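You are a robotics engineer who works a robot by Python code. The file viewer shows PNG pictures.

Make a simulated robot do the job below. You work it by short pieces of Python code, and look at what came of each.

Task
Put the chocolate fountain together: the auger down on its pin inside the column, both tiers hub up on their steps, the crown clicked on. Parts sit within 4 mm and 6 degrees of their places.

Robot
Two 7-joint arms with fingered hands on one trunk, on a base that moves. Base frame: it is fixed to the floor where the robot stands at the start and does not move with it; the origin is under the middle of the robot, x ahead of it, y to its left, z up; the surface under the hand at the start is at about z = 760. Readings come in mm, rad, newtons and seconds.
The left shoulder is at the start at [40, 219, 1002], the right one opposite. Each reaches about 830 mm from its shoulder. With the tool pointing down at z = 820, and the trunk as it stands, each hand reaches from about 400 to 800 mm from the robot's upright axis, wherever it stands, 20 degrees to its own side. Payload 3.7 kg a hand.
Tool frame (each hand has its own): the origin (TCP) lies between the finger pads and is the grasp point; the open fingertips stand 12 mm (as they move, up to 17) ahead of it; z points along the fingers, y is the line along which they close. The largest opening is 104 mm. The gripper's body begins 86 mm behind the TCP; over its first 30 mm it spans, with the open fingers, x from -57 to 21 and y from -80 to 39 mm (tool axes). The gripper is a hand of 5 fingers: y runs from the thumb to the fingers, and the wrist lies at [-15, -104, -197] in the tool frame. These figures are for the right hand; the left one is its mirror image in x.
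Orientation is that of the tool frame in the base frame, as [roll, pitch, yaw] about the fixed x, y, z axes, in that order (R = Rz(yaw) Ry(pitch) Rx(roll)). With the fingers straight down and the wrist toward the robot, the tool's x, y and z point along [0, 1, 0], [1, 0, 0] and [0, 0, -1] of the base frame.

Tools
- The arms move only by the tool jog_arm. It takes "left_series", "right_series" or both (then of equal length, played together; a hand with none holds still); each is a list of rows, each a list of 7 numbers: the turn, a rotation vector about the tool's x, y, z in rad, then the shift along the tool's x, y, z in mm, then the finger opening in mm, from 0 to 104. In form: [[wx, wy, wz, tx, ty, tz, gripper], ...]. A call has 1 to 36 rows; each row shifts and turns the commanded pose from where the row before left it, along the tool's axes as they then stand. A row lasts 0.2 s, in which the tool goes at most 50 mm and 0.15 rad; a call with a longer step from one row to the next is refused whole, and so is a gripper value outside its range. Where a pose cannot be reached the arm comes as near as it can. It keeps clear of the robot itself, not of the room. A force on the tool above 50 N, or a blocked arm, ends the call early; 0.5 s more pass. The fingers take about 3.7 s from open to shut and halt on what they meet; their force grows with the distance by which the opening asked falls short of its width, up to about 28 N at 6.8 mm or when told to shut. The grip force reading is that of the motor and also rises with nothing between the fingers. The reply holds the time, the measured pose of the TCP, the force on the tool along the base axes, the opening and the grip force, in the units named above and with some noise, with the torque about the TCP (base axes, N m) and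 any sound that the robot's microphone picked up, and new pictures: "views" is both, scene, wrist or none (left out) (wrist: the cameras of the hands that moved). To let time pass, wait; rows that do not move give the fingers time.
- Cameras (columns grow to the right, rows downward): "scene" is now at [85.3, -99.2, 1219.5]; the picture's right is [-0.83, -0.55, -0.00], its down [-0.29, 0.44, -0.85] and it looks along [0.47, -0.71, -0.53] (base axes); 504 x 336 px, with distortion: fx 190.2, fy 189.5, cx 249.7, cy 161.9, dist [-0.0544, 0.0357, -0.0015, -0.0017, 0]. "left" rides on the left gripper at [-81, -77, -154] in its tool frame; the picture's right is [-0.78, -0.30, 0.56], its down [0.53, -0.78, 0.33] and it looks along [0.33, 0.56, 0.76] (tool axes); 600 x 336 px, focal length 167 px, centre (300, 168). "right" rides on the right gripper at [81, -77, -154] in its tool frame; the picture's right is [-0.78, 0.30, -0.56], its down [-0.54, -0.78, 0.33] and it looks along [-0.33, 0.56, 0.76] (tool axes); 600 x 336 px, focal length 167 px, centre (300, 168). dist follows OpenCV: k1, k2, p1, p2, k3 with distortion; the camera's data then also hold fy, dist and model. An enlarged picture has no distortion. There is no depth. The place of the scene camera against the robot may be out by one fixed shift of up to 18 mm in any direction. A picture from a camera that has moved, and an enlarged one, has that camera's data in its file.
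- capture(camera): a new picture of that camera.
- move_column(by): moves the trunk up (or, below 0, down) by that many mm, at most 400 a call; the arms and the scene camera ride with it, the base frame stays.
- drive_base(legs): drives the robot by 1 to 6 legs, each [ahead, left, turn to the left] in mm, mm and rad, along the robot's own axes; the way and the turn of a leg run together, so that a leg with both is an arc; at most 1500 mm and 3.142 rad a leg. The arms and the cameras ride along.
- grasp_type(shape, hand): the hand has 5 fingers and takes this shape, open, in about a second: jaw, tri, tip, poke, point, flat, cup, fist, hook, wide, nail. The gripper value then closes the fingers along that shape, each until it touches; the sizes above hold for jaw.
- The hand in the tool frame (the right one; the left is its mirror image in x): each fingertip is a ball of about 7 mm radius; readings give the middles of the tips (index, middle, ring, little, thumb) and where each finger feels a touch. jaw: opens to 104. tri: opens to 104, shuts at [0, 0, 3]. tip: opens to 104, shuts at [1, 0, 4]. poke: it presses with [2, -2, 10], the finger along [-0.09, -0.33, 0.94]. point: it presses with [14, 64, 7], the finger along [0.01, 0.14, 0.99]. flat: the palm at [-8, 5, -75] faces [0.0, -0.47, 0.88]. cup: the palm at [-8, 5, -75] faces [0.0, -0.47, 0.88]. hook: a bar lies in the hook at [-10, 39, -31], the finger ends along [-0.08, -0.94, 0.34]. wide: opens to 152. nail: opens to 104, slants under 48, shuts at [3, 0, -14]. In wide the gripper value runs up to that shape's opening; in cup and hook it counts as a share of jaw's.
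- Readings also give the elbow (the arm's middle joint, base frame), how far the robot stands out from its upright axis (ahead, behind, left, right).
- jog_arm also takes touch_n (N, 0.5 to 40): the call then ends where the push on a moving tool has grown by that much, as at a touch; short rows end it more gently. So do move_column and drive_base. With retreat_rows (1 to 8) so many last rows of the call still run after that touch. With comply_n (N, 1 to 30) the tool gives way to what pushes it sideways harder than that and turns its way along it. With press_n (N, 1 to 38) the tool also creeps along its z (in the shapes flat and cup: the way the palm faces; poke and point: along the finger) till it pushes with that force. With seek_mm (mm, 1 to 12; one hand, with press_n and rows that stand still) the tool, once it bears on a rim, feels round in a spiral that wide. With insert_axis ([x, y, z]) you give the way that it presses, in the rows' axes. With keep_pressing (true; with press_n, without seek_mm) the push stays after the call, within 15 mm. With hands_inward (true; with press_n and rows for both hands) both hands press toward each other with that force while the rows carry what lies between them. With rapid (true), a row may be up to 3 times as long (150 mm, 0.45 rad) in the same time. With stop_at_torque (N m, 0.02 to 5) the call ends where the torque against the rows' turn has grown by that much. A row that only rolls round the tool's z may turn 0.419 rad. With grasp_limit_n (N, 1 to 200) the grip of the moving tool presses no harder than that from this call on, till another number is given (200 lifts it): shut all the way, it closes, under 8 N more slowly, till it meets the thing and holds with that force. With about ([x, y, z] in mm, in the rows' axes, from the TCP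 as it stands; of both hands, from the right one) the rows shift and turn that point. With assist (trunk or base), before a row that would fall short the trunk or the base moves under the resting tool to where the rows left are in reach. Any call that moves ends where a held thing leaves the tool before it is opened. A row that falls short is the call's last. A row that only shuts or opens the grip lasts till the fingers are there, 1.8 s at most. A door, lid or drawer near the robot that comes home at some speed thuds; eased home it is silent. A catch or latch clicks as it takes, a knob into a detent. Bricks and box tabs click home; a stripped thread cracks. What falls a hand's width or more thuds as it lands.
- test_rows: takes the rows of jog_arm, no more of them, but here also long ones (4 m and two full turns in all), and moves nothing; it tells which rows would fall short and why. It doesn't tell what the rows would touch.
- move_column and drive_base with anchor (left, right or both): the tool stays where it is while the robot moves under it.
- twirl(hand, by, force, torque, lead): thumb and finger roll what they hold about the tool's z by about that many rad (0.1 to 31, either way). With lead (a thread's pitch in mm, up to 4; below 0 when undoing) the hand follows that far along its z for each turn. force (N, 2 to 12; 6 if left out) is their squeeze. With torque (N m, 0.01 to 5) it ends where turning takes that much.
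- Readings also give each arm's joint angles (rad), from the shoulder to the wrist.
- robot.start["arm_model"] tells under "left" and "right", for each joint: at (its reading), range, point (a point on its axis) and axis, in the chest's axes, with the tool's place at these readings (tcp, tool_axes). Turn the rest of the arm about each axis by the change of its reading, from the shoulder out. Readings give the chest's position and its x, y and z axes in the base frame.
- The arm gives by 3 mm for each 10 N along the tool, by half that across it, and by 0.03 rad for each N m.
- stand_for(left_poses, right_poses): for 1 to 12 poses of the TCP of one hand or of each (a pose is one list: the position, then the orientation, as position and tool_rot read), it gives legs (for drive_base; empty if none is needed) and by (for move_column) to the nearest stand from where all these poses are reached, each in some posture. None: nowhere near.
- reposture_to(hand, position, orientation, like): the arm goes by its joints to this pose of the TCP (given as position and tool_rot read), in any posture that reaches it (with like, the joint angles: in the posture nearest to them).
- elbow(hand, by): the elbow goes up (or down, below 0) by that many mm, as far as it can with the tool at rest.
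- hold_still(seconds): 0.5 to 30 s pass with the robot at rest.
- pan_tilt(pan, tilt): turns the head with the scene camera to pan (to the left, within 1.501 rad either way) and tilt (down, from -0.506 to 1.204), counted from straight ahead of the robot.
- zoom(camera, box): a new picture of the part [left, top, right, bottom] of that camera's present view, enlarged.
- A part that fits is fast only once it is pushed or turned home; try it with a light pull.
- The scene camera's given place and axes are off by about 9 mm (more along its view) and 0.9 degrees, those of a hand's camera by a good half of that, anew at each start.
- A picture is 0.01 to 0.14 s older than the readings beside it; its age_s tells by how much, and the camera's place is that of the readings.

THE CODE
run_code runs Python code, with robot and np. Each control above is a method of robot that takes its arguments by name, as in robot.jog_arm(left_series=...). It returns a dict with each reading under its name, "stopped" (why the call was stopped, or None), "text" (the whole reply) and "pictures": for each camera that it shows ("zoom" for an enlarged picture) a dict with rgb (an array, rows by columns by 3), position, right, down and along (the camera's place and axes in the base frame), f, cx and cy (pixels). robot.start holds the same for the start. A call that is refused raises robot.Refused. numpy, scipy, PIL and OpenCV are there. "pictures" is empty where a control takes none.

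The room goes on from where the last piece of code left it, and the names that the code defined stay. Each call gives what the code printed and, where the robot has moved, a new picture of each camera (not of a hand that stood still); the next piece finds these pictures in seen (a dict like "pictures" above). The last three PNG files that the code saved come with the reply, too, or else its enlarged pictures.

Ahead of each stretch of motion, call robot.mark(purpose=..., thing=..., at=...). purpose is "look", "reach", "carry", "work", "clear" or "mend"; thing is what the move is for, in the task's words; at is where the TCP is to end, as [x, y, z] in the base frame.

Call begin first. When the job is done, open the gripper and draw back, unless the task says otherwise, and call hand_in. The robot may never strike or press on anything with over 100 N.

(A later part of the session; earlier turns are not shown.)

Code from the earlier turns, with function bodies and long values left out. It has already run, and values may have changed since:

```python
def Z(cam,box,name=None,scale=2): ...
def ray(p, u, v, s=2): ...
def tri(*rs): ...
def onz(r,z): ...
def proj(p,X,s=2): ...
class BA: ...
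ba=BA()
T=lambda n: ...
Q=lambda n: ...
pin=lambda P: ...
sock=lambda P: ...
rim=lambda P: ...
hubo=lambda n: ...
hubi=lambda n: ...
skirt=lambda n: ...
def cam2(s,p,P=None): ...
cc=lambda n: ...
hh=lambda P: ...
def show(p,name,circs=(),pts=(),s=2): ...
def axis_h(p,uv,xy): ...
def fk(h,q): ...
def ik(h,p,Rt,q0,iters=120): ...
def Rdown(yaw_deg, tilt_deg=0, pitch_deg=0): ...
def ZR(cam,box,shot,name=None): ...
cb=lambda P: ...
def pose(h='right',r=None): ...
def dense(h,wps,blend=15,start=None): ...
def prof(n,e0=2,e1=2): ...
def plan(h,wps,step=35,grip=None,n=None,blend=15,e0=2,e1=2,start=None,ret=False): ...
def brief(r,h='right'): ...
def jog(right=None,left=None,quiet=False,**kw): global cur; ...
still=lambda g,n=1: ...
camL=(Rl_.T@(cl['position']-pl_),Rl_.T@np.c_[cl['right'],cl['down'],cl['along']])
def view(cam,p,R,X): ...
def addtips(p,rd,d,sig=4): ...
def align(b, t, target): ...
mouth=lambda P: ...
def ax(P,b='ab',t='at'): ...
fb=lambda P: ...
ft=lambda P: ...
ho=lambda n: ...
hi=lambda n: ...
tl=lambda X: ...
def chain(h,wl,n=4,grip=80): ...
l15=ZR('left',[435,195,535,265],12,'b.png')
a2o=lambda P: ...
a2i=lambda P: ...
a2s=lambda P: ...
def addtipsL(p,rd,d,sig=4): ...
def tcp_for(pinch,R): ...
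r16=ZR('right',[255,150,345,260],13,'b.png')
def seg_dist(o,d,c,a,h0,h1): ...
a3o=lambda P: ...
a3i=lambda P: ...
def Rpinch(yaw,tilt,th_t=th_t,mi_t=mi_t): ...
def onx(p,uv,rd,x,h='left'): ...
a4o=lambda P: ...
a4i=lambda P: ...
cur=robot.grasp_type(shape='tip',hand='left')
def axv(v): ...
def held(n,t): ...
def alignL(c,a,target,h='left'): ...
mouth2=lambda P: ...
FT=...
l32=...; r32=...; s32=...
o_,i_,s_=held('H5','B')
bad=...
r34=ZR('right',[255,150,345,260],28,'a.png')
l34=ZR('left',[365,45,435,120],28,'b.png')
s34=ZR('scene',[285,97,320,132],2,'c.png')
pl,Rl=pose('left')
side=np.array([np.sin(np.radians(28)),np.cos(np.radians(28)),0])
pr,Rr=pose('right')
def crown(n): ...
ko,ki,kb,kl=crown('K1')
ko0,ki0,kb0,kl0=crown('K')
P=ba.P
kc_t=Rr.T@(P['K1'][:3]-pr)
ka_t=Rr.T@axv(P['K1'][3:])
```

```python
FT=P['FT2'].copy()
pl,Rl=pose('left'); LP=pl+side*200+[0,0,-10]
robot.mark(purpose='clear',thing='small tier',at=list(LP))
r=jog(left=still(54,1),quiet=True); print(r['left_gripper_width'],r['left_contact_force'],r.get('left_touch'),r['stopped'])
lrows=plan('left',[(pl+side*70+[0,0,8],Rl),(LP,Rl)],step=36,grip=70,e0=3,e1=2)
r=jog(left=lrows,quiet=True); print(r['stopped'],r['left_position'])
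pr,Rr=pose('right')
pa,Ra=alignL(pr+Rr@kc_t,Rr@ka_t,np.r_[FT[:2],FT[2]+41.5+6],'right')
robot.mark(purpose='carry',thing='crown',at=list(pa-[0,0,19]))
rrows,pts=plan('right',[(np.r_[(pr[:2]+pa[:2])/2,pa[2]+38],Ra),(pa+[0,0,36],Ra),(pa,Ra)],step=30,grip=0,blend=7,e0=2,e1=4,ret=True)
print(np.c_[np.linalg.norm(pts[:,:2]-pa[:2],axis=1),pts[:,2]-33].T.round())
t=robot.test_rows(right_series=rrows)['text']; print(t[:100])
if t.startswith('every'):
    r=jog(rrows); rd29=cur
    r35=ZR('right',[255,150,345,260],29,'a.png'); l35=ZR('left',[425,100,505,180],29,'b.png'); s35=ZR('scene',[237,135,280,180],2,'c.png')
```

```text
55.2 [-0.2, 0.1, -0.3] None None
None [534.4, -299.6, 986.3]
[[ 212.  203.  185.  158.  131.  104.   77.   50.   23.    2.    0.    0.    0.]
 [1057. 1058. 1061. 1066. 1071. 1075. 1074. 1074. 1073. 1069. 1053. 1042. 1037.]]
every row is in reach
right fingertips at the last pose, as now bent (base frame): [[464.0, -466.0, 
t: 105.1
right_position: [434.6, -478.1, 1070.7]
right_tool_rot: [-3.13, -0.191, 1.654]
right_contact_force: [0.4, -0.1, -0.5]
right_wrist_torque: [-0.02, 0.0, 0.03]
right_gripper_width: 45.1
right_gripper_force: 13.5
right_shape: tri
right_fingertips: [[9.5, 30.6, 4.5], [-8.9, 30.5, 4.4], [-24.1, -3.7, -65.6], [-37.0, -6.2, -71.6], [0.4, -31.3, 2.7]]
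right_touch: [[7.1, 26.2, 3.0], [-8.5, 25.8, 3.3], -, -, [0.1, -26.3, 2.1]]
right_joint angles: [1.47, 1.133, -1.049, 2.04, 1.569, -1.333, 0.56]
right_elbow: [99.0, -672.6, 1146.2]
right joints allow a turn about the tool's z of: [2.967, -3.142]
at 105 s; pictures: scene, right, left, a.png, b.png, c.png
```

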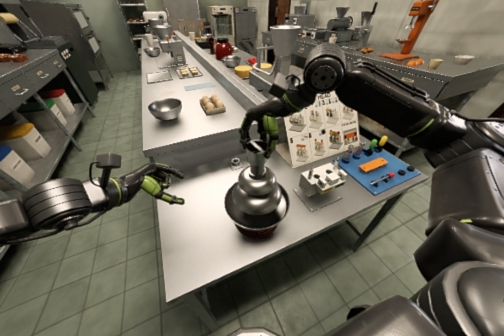

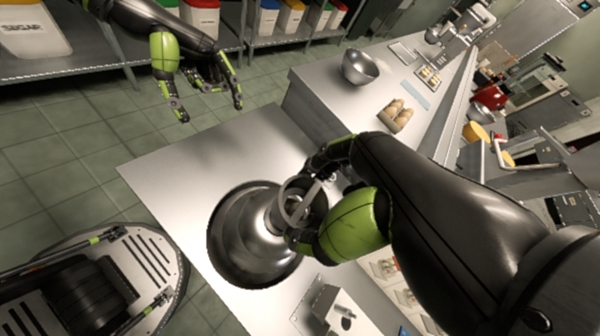

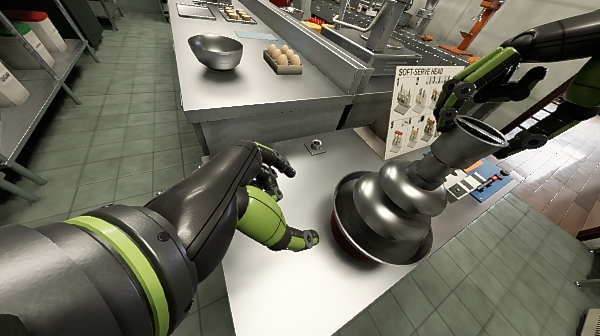

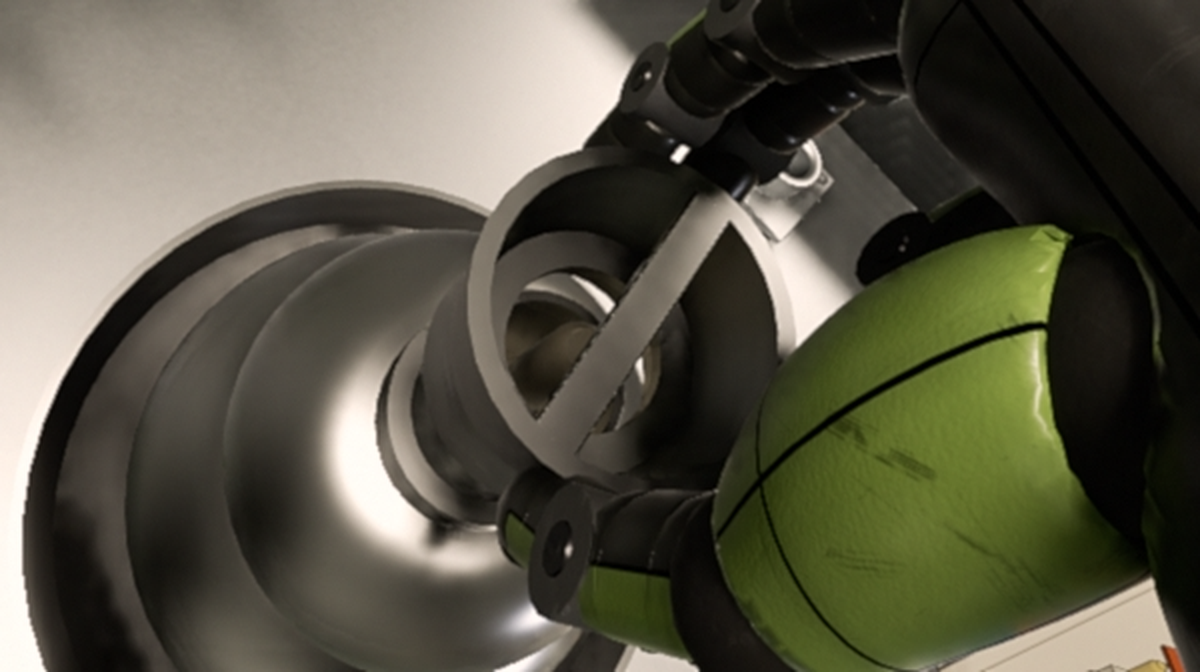

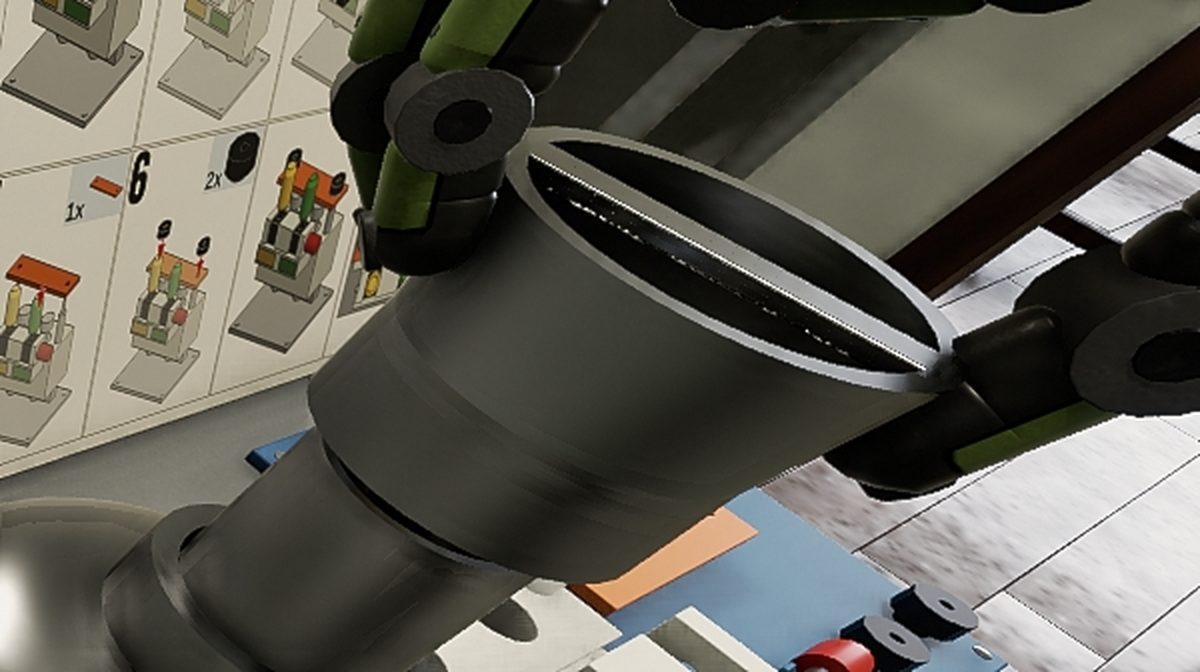

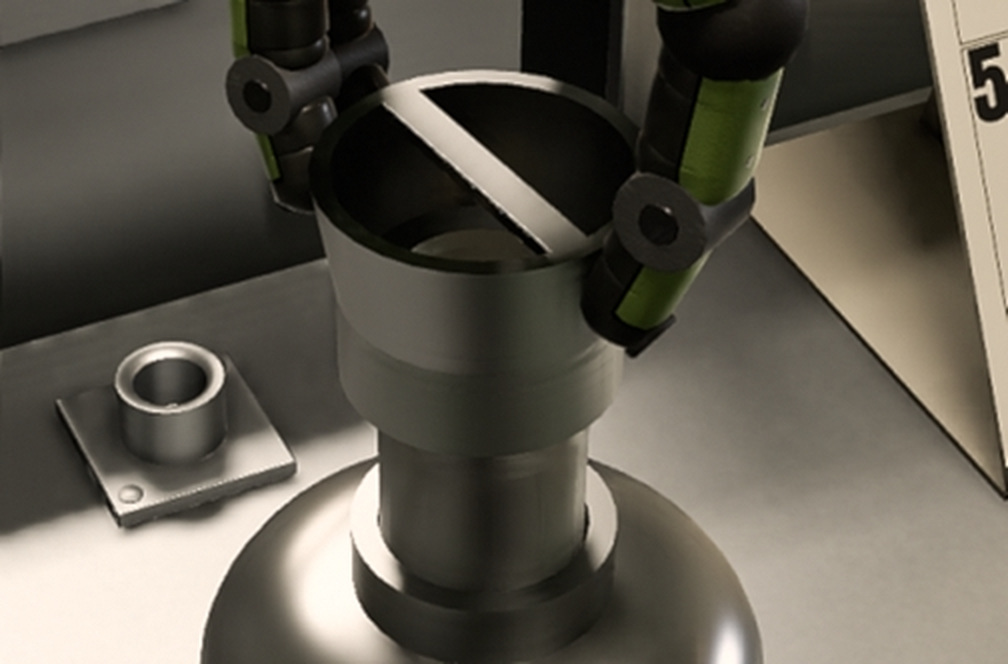

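```python
pr,Rr=pose('right')
ba.add('K2',np.r_[pr+[0,0,9],0.0,0.0]); ko,ki,kb,kl=crown('K2'); ba.add('FT3',P['FT2'].copy()); ba.extra.append(lambda P:(P['FT3']-P['FT2'])/[1.0,1.0,0.3])
ba.add('Ct',18.4); top3=lambda P:(P['FT3'],P['Ct'][0]); mouth3=lambda P:(P['FT3'],P['Cin'][0])
ba.circ(r35,ko,[(467,295),(603,147),(795,345)],sig=3);ba.circ(r35,ki,[(492,295),(608,165),(778,350)],sig=3);ba.circ(r35,kb,[(423,365)],sig=3);ba.circ(r35,kl,[(504,340),(567,265),(661,370)],sig=3)
ba.circ(r35,mouth3,[(540,291),(622,405)],sig=3)
ba.circ(l35,ko,[(560,125),(760,190),(690,323),(890,392),(506,165)],sig=4);ba.circ(l35,kb,[(307,392),(590,584),(400,512)],sig=4)
ba.cyl(l35,top3,[(270,468),(230,507),(480,614),(430,650)],sig=4);ba.circ(l35,mouth3,[(385,512)],sig=4)
ba.circ(s35,ko,[(475,69),(309,170),(480,274)],sig=3);ba.circ(s35,kb,[(480,457),(339,372),(605,406)],sig=3)
ba.cyl(s35,top3,[(379,450),(381,510),(587,450),(585,500)],sig=3)
ba.add('H6',[436,-478.5,999,0,0]); o_,i_,s_=held('H6','B')
ba.circ(s35,o_,[(350,525),(619,522),(483,612)],sig=3);ba.circ(l35,o_,[(151,545),(200,504)],sig=4);ba.circ(r35,o_,[(386,410),(450,518)],sig=3);ba.circ(r35,s_,[(224,470),(290,625)],sig=3)
ba.circ(r35,rim,[(360,179),(80,340)],sig=4)
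ba.solve(verbose=0);P=ba.P
print({k:P[k] for k in ('K2','FT3','FT2','Ct','H6','shot_left_29','shot_right_29')},pr, 'bottom',kb(P)[0])
for o in ba.obs[-17:]: print(ba.res1(o,P,{}))
```

```text
code7:58: RuntimeWarning: invalid value encountered in sqrt
  C=np.linalg.pinv(r.jac.T@r.jac); sd=np.sqrt(np.diag(C)); s.sd={n:sd[sz[i]:sz[i+1]] for i,n in enumerate(names)}
{'K2': array([ 436.092, -477.306, 1079.939,    0.003,   -0.001]), 'FT3': array([ 436.304, -478.825, 1031.426]), 'FT2': array([ 436.095, -478.658, 1031.339]), 'Ct': array([18.723]), 'H6': array([ 435.93 , -479.049,  999.428,    0.011,    0.023]), 'shot_left_29': array([ 0.001, -0.   , -0.001,  0.182, -0.651,  0.114]), 'shot_right_29': array([ 0.001, -0.001,  0.001, -0.195, -0.892, -0.316])} [ 434.6 -478.1 1070.7] bottom [ 435.95  -477.274 1038.274]
[ 0.622 -0.522 -0.739]
[-0.247 -0.207 -0.38 ]
[0.124]
[-0.17  -0.215  0.082]
[2.658 1.914]
[ 0.698  0.023  0.166 -0.466 -0.155]
[0.535 0.088 0.518]
[-0.39  -0.667  0.238  0.244]
[0.333]
[ 0.332 -0.262 -0.662]
[ 0.331 -0.408 -0.657]
[ 0.251 -0.053  0.036  0.169]
[ 0.26   0.085 -0.302]
[0.282 0.067]
[0.096 0.622]
[-0.079 -0.058]
[-0.066 -2.282]
at 105 s; pictures: none, as the robot has not moved
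```

```python
pr,Rr=pose('right'); d=np.r_[P['FT3'][:2]-kb(P)[0][:2],-3.5]; z_start=pr[2]
rows=plan('right',[(pr+d,Rr),(pr+d+[0,0,-19],)],step=2.6,grip=0,blend=0.5,e0=0,e1=1)
r=jog(rows,touch_n=5,grasp_limit_n=26); rd30=cur; print(len(rows),'travel',z_start-pose()[0][2])
r36=ZR('right',[255,150,345,260],30,'a.png'); l36=ZR('left',[415,110,495,190],29,'b.png'); s36=ZR('scene',[237,135,280,180],2,'c.png')
```

```text
t: 107.9
right_position: [436.0, -479.5, 1049.9]
right_tool_rot: [-3.132, -0.189, 1.655]
right_contact_force: [-0.6, 0.0, -0.2]
right_wrist_torque: [0.01, -0.02, 0.01]
right_gripper_width: 41.0
right_gripper_force: 26.1
right_shape: tri
right_fingertips: [[9.5, 30.6, 4.5], [-8.9, 30.5, 4.4], [-25.4, -4.0, -64.8], [-37.0, -6.2, -71.6], [0.3, -29.9, 2.6]]
right_touch: [[6.5, 27.3, 2.6], [-7.8, 26.3, 4.4], -, -, [0.8, -26.3, 2.1]]
right_joint angles: [1.45, 1.155, -1.098, 2.056, 1.545, -1.272, 0.552]
right_elbow: [95.1, -673.4, 1140.4]
right joints allow a turn about the tool's z of: [2.967, -3.142]
heard: snap
stopped in row 10 (right hand): the force on the tool changed by as much as was asked; the commanded pose now lies on the row's line, as far along as the tool got
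10 travel 20.799999999999955
at 108 s; pictures: scene, right, a.png, b.png, c.png
```

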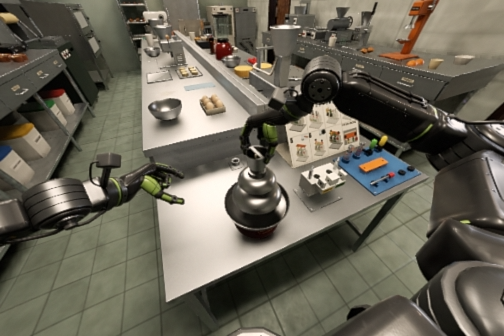

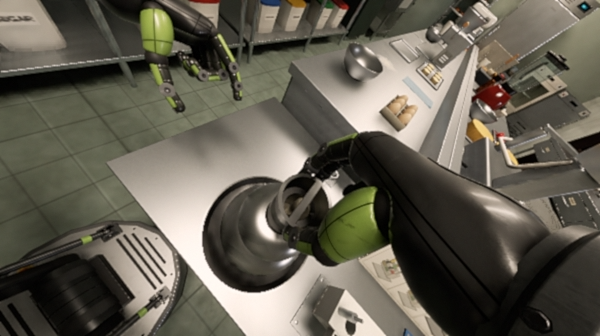

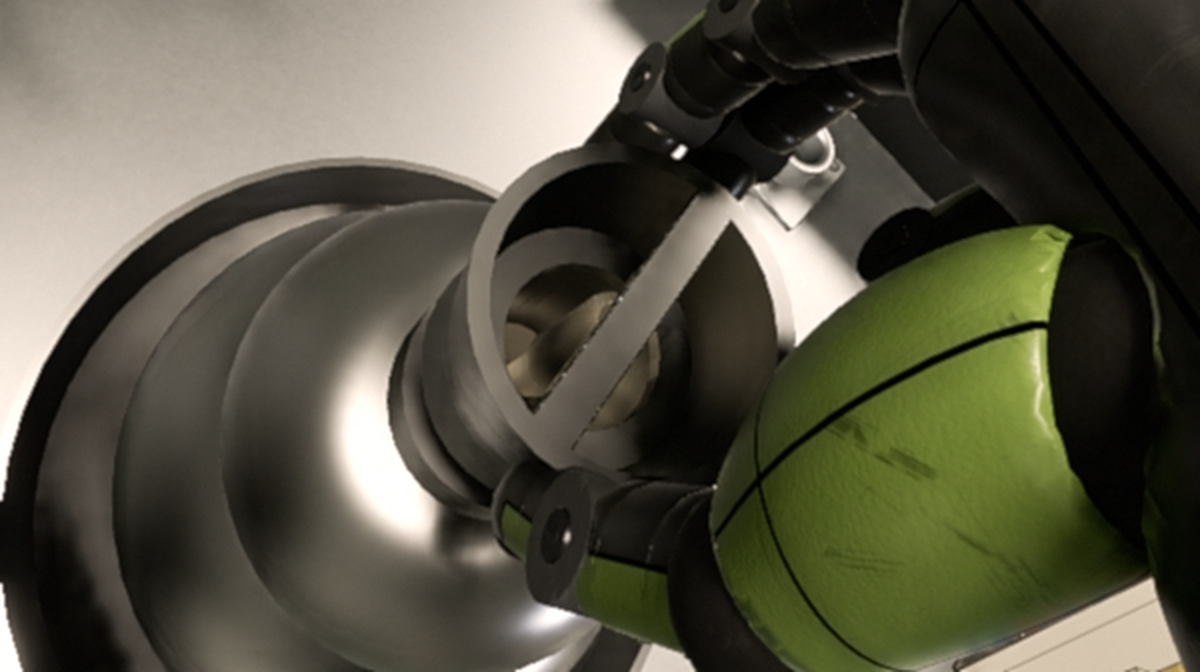

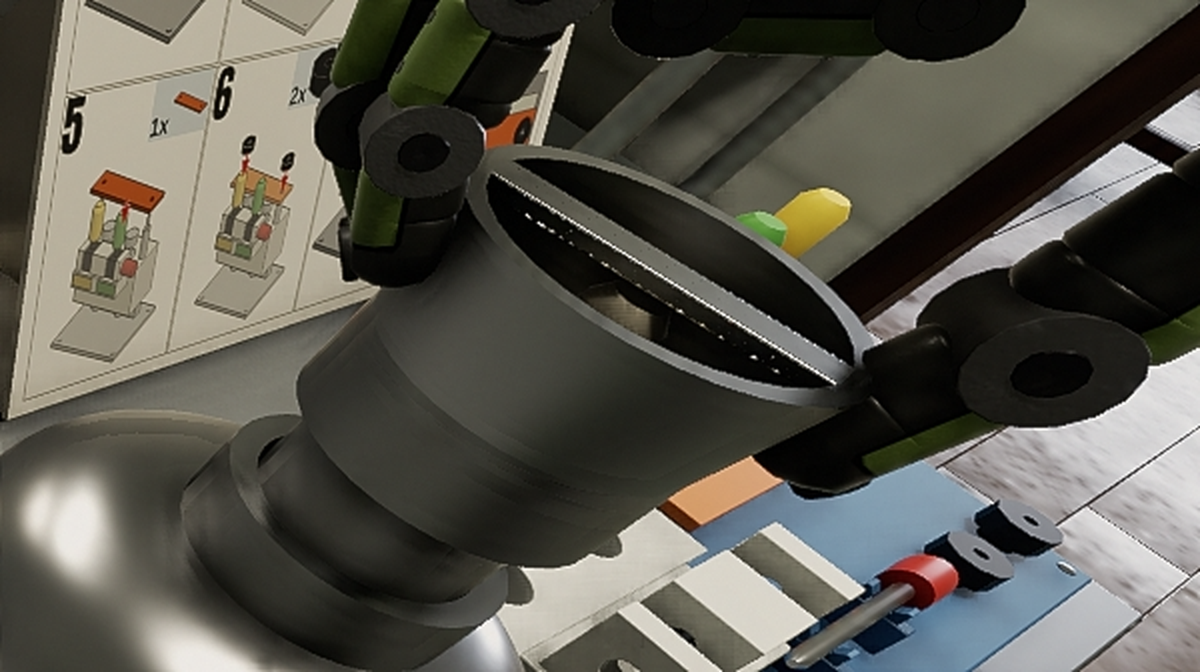

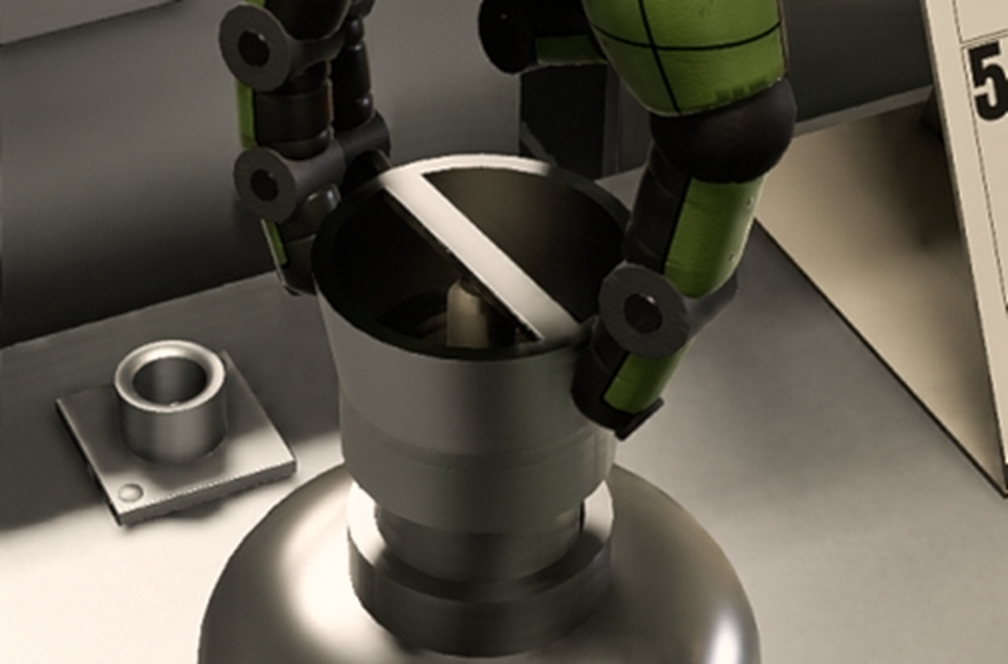

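```python
pn,Rn=pose('right'); up=Rn.T@[0,0,1.]
robot.mark(purpose='work',thing='crown',at=list(pn))
dz=lambda d,n=1:[[0,0,0,*(up*d/n),0.]]*n
r=jog(dz(-4,3)+still(0,2),quiet=True); print('press',pose()[0]-pn,r.get('right_mean force'),r['stopped'],[l for l in r['text'].split('\n') if 'heard' in l])
r=jog(dz(7,4)+still(0,3),quiet=True); print('pull',pose()[0]-pn,r.get('right_mean force'),r['stopped'],[l for l in r['text'].split('\n') if 'heard' in l])
l37=ZR('left',[415,110,495,190],29,'b.png'); s37=ZR('scene',[237,135,280,180],2,'c.png')
```

```text
press [-0.1 -0.7 -0.5] [-0.7, 0.5, 5.95] None []
pull [-0.6 -0.9  0.2] [0.27, -0.05, -5.09] None []
at 110 s; pictures: scene, b.png, c.png
```

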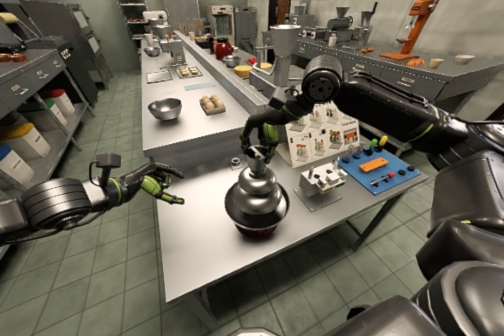

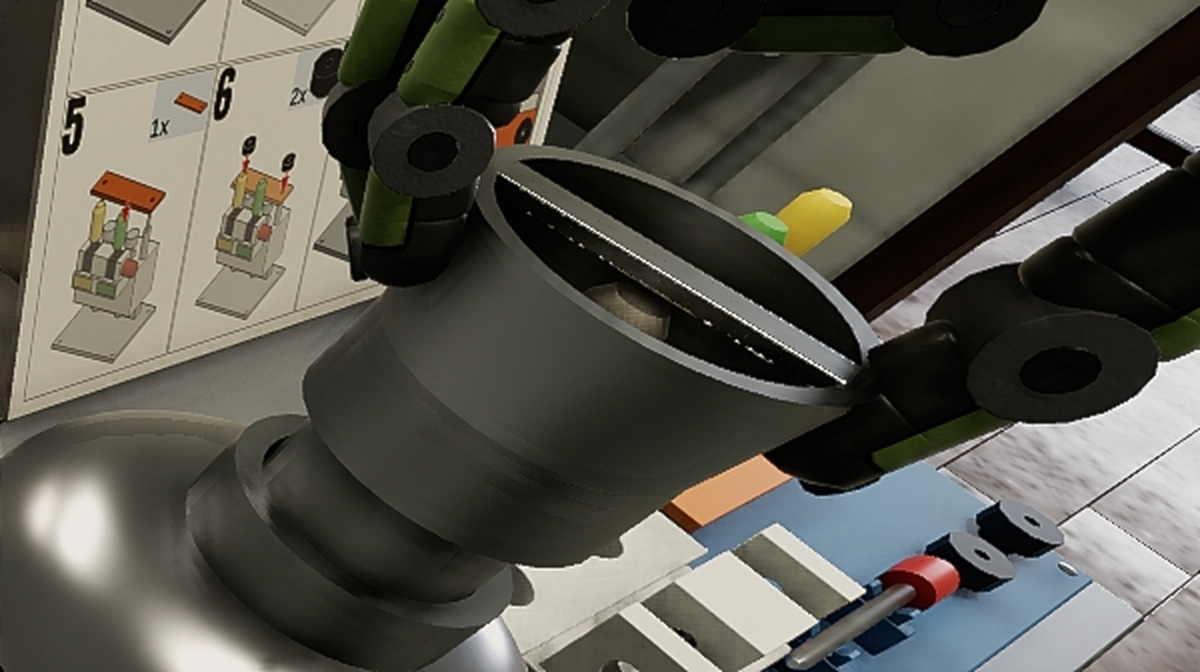

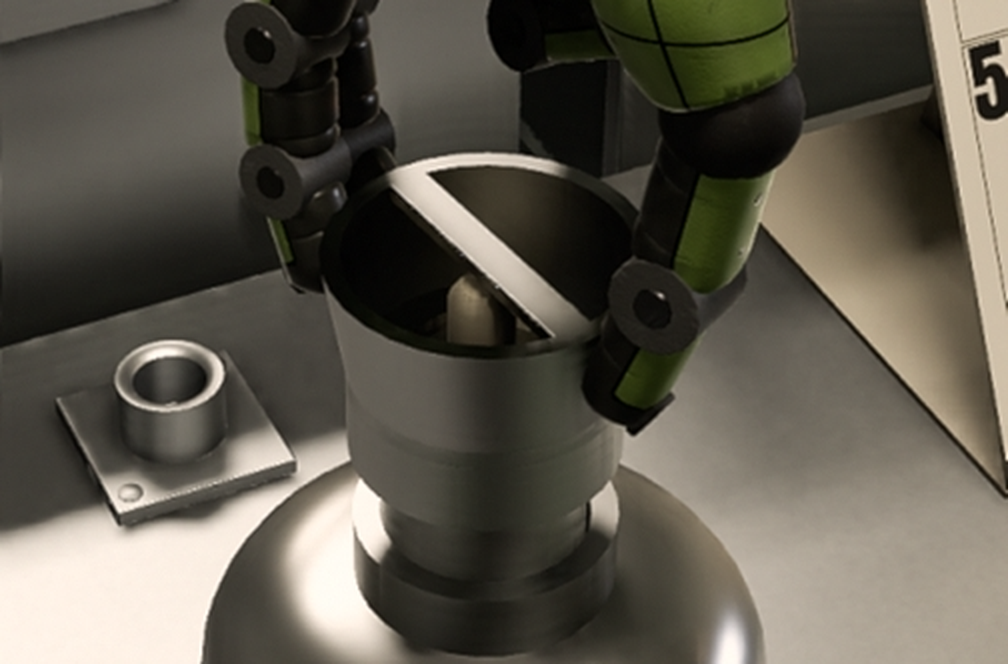

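```python
r=jog(dz(-3,2),quiet=True); print(r['right_contact_force'])
p,R=pose(); END=np.array([400,-620,1140.])
robot.mark(purpose='clear',thing='crown',at=list(END))
r=jog(still(76,1),quiet=True); print(r['right_gripper_width'],r['right_contact_force'],r.get('right_touch'))
rows=plan('right',[(p+[0,0,70],R),(END,R)],step=32,grip=90,e0=2,e1=2,blend=12)
r=jog(rows); rd31=cur
l38=ZR('left',[325,110,500,275],29,'a.png'); s38=ZR('scene',[215,140,300,240],2,'b.png'); r38=ZR('right',[60,110,250,260],31,'c.png')
```

```text
[-0.2, -0.1, 1.8]
76.2 [-0.4, 0.7, 0.0] None
t: 116.2
right_position: [399.7, -621.5, 1139.7]
right_tool_rot: [-3.129, -0.188, 1.654]
right_contact_force: [0.3, 0.4, -0.6]
right_wrist_torque: [0.01, 0.01, 0.01]
right_gripper_width: 90.3
right_gripper_force: 0.1
right_shape: tri
right_fingertips: [[8.9, 52.3, 4.0], [-8.3, 52.2, 4.4], [-24.8, -6.7, -55.5], [-35.9, -7.8, -62.3], [0.0, -52.9, 2.5]]
right_joint angles: [1.593, 1.264, -0.981, 1.642, 1.791, -1.541, 0.093]
right_elbow: [58.7, -673.1, 1166.6]
right joints allow a turn about the tool's z of: [2.443, -1.222]
at 116 s; pictures: scene, right, a.png, b.png, c.png
```

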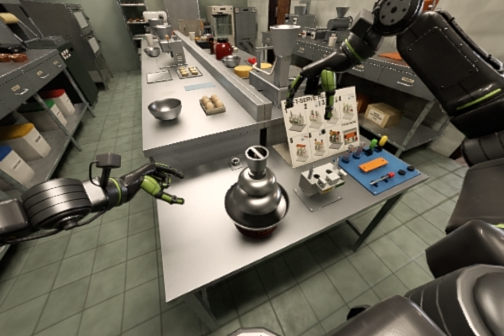

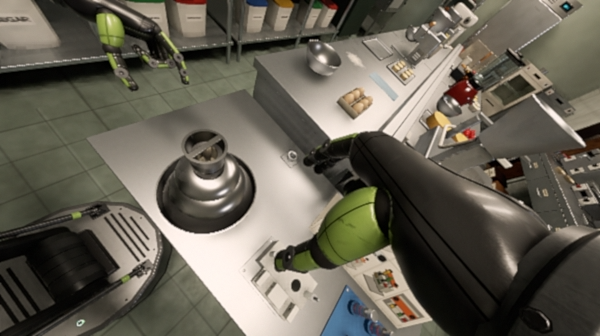

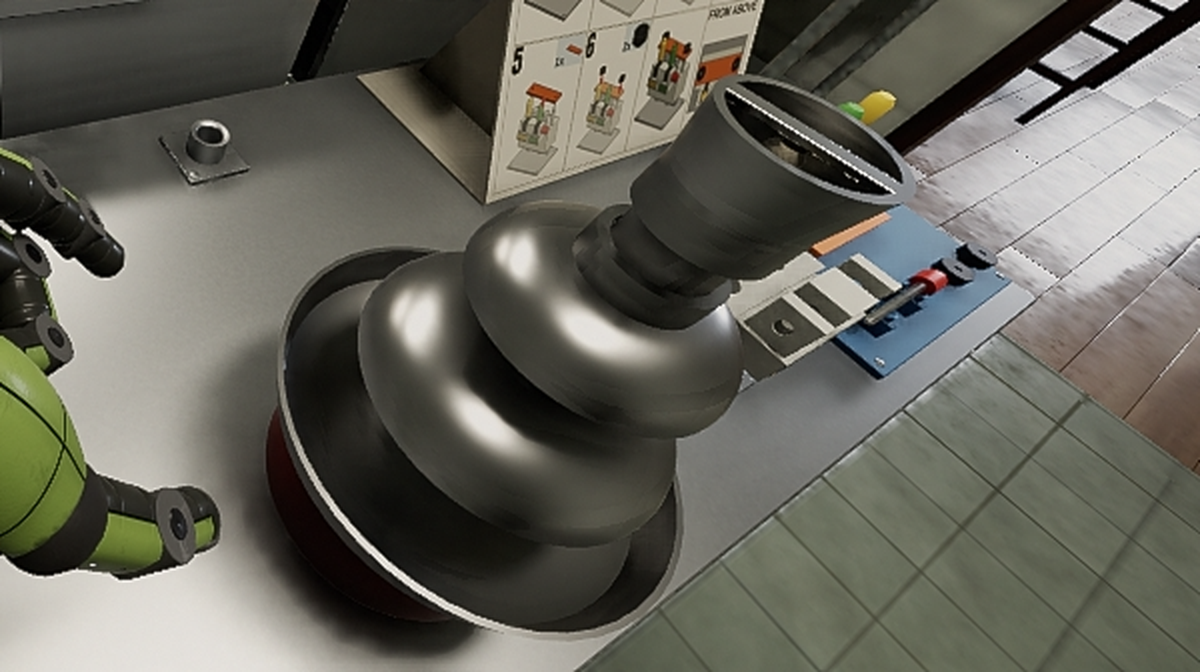

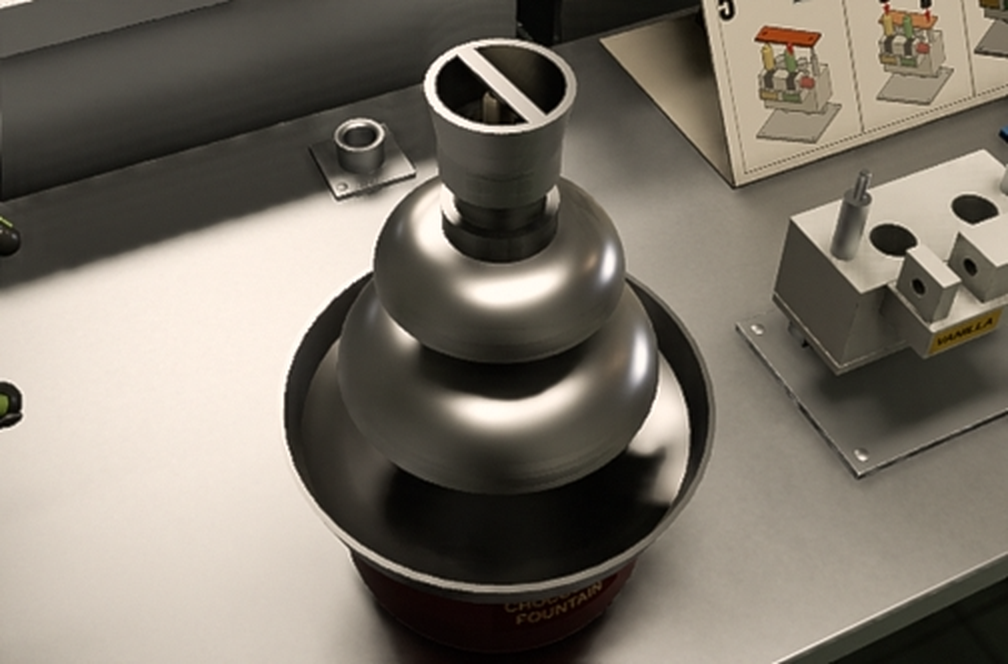

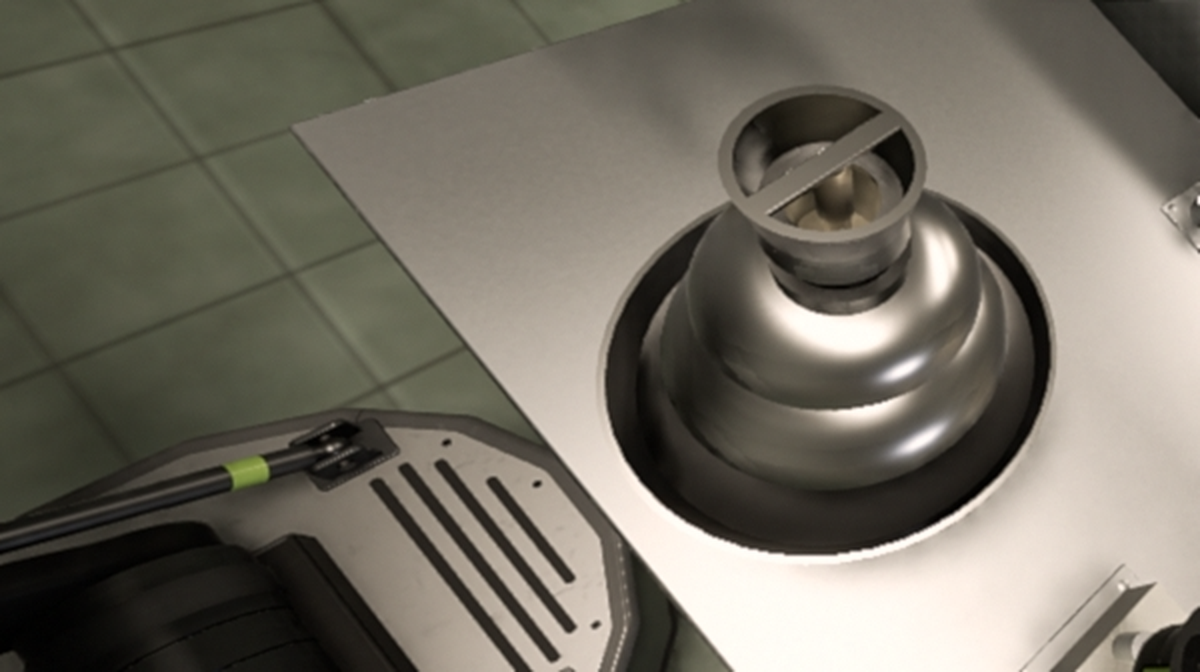

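```python
F=P['F']; top=1031.0
cs=[rim(P),(np.r_[F,top+28],28.8),(np.r_[F,top-13.5],25.1),(np.r_[F,top-50.2+17.3],24.8),(np.r_[F,top-50.2+17.3-38.7],54.8),(np.r_[F,top-104.8+17.5-43.8],75.2)]
show(l38,'a.png',cs,[P['AT2']]);show(s38,'b.png',cs,[P['AT2']])
print('crown top',tri(ray(ba.cam(s38),501,85),ray(ba.cam(r38),822,162),ray(ba.cam(l38),810,139)),F)
```

```text
crown top (array([ 435.099, -478.51 , 1058.512]), [0.7, 0.2, 0.5]) [ 436.187 -478.249]
at 116 s; pictures: a.png, b.png
```

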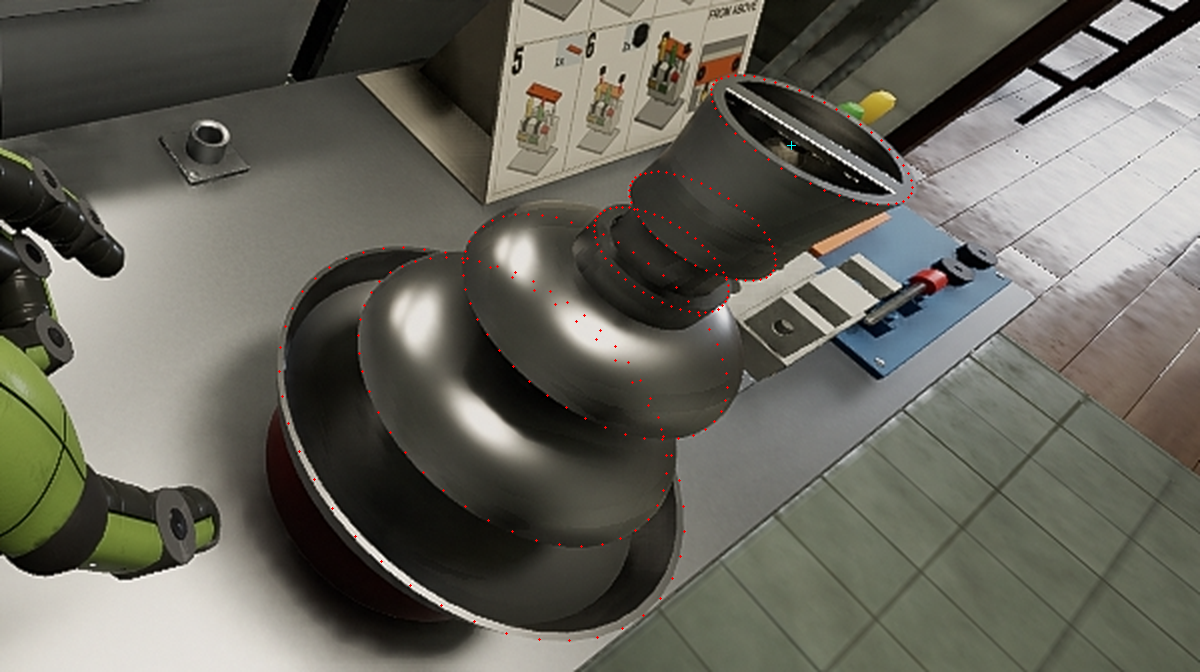

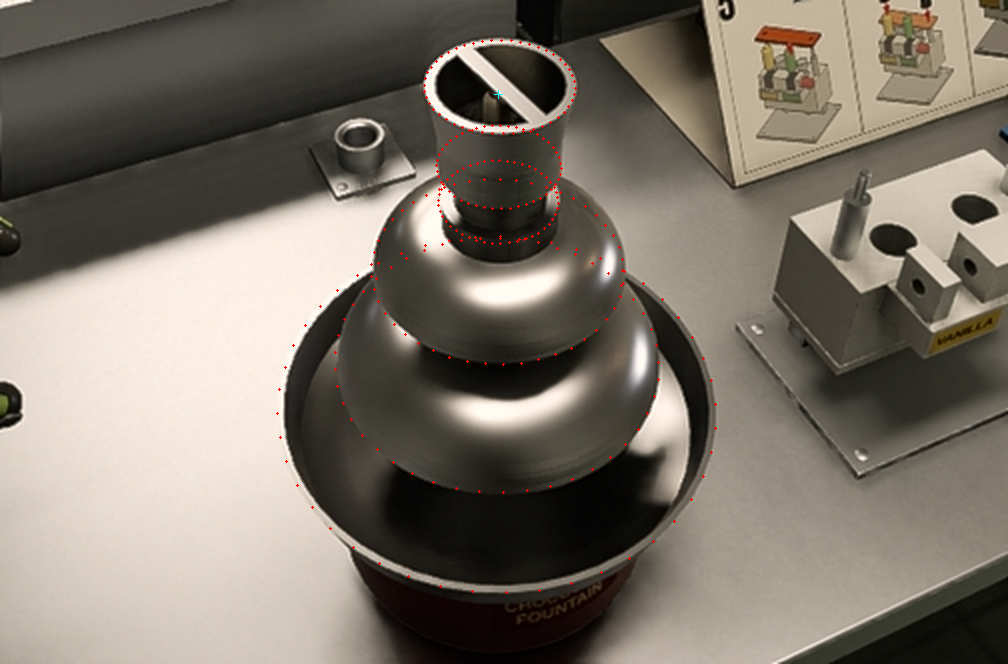

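Request:
hand_in()

```text
Handed in.
```

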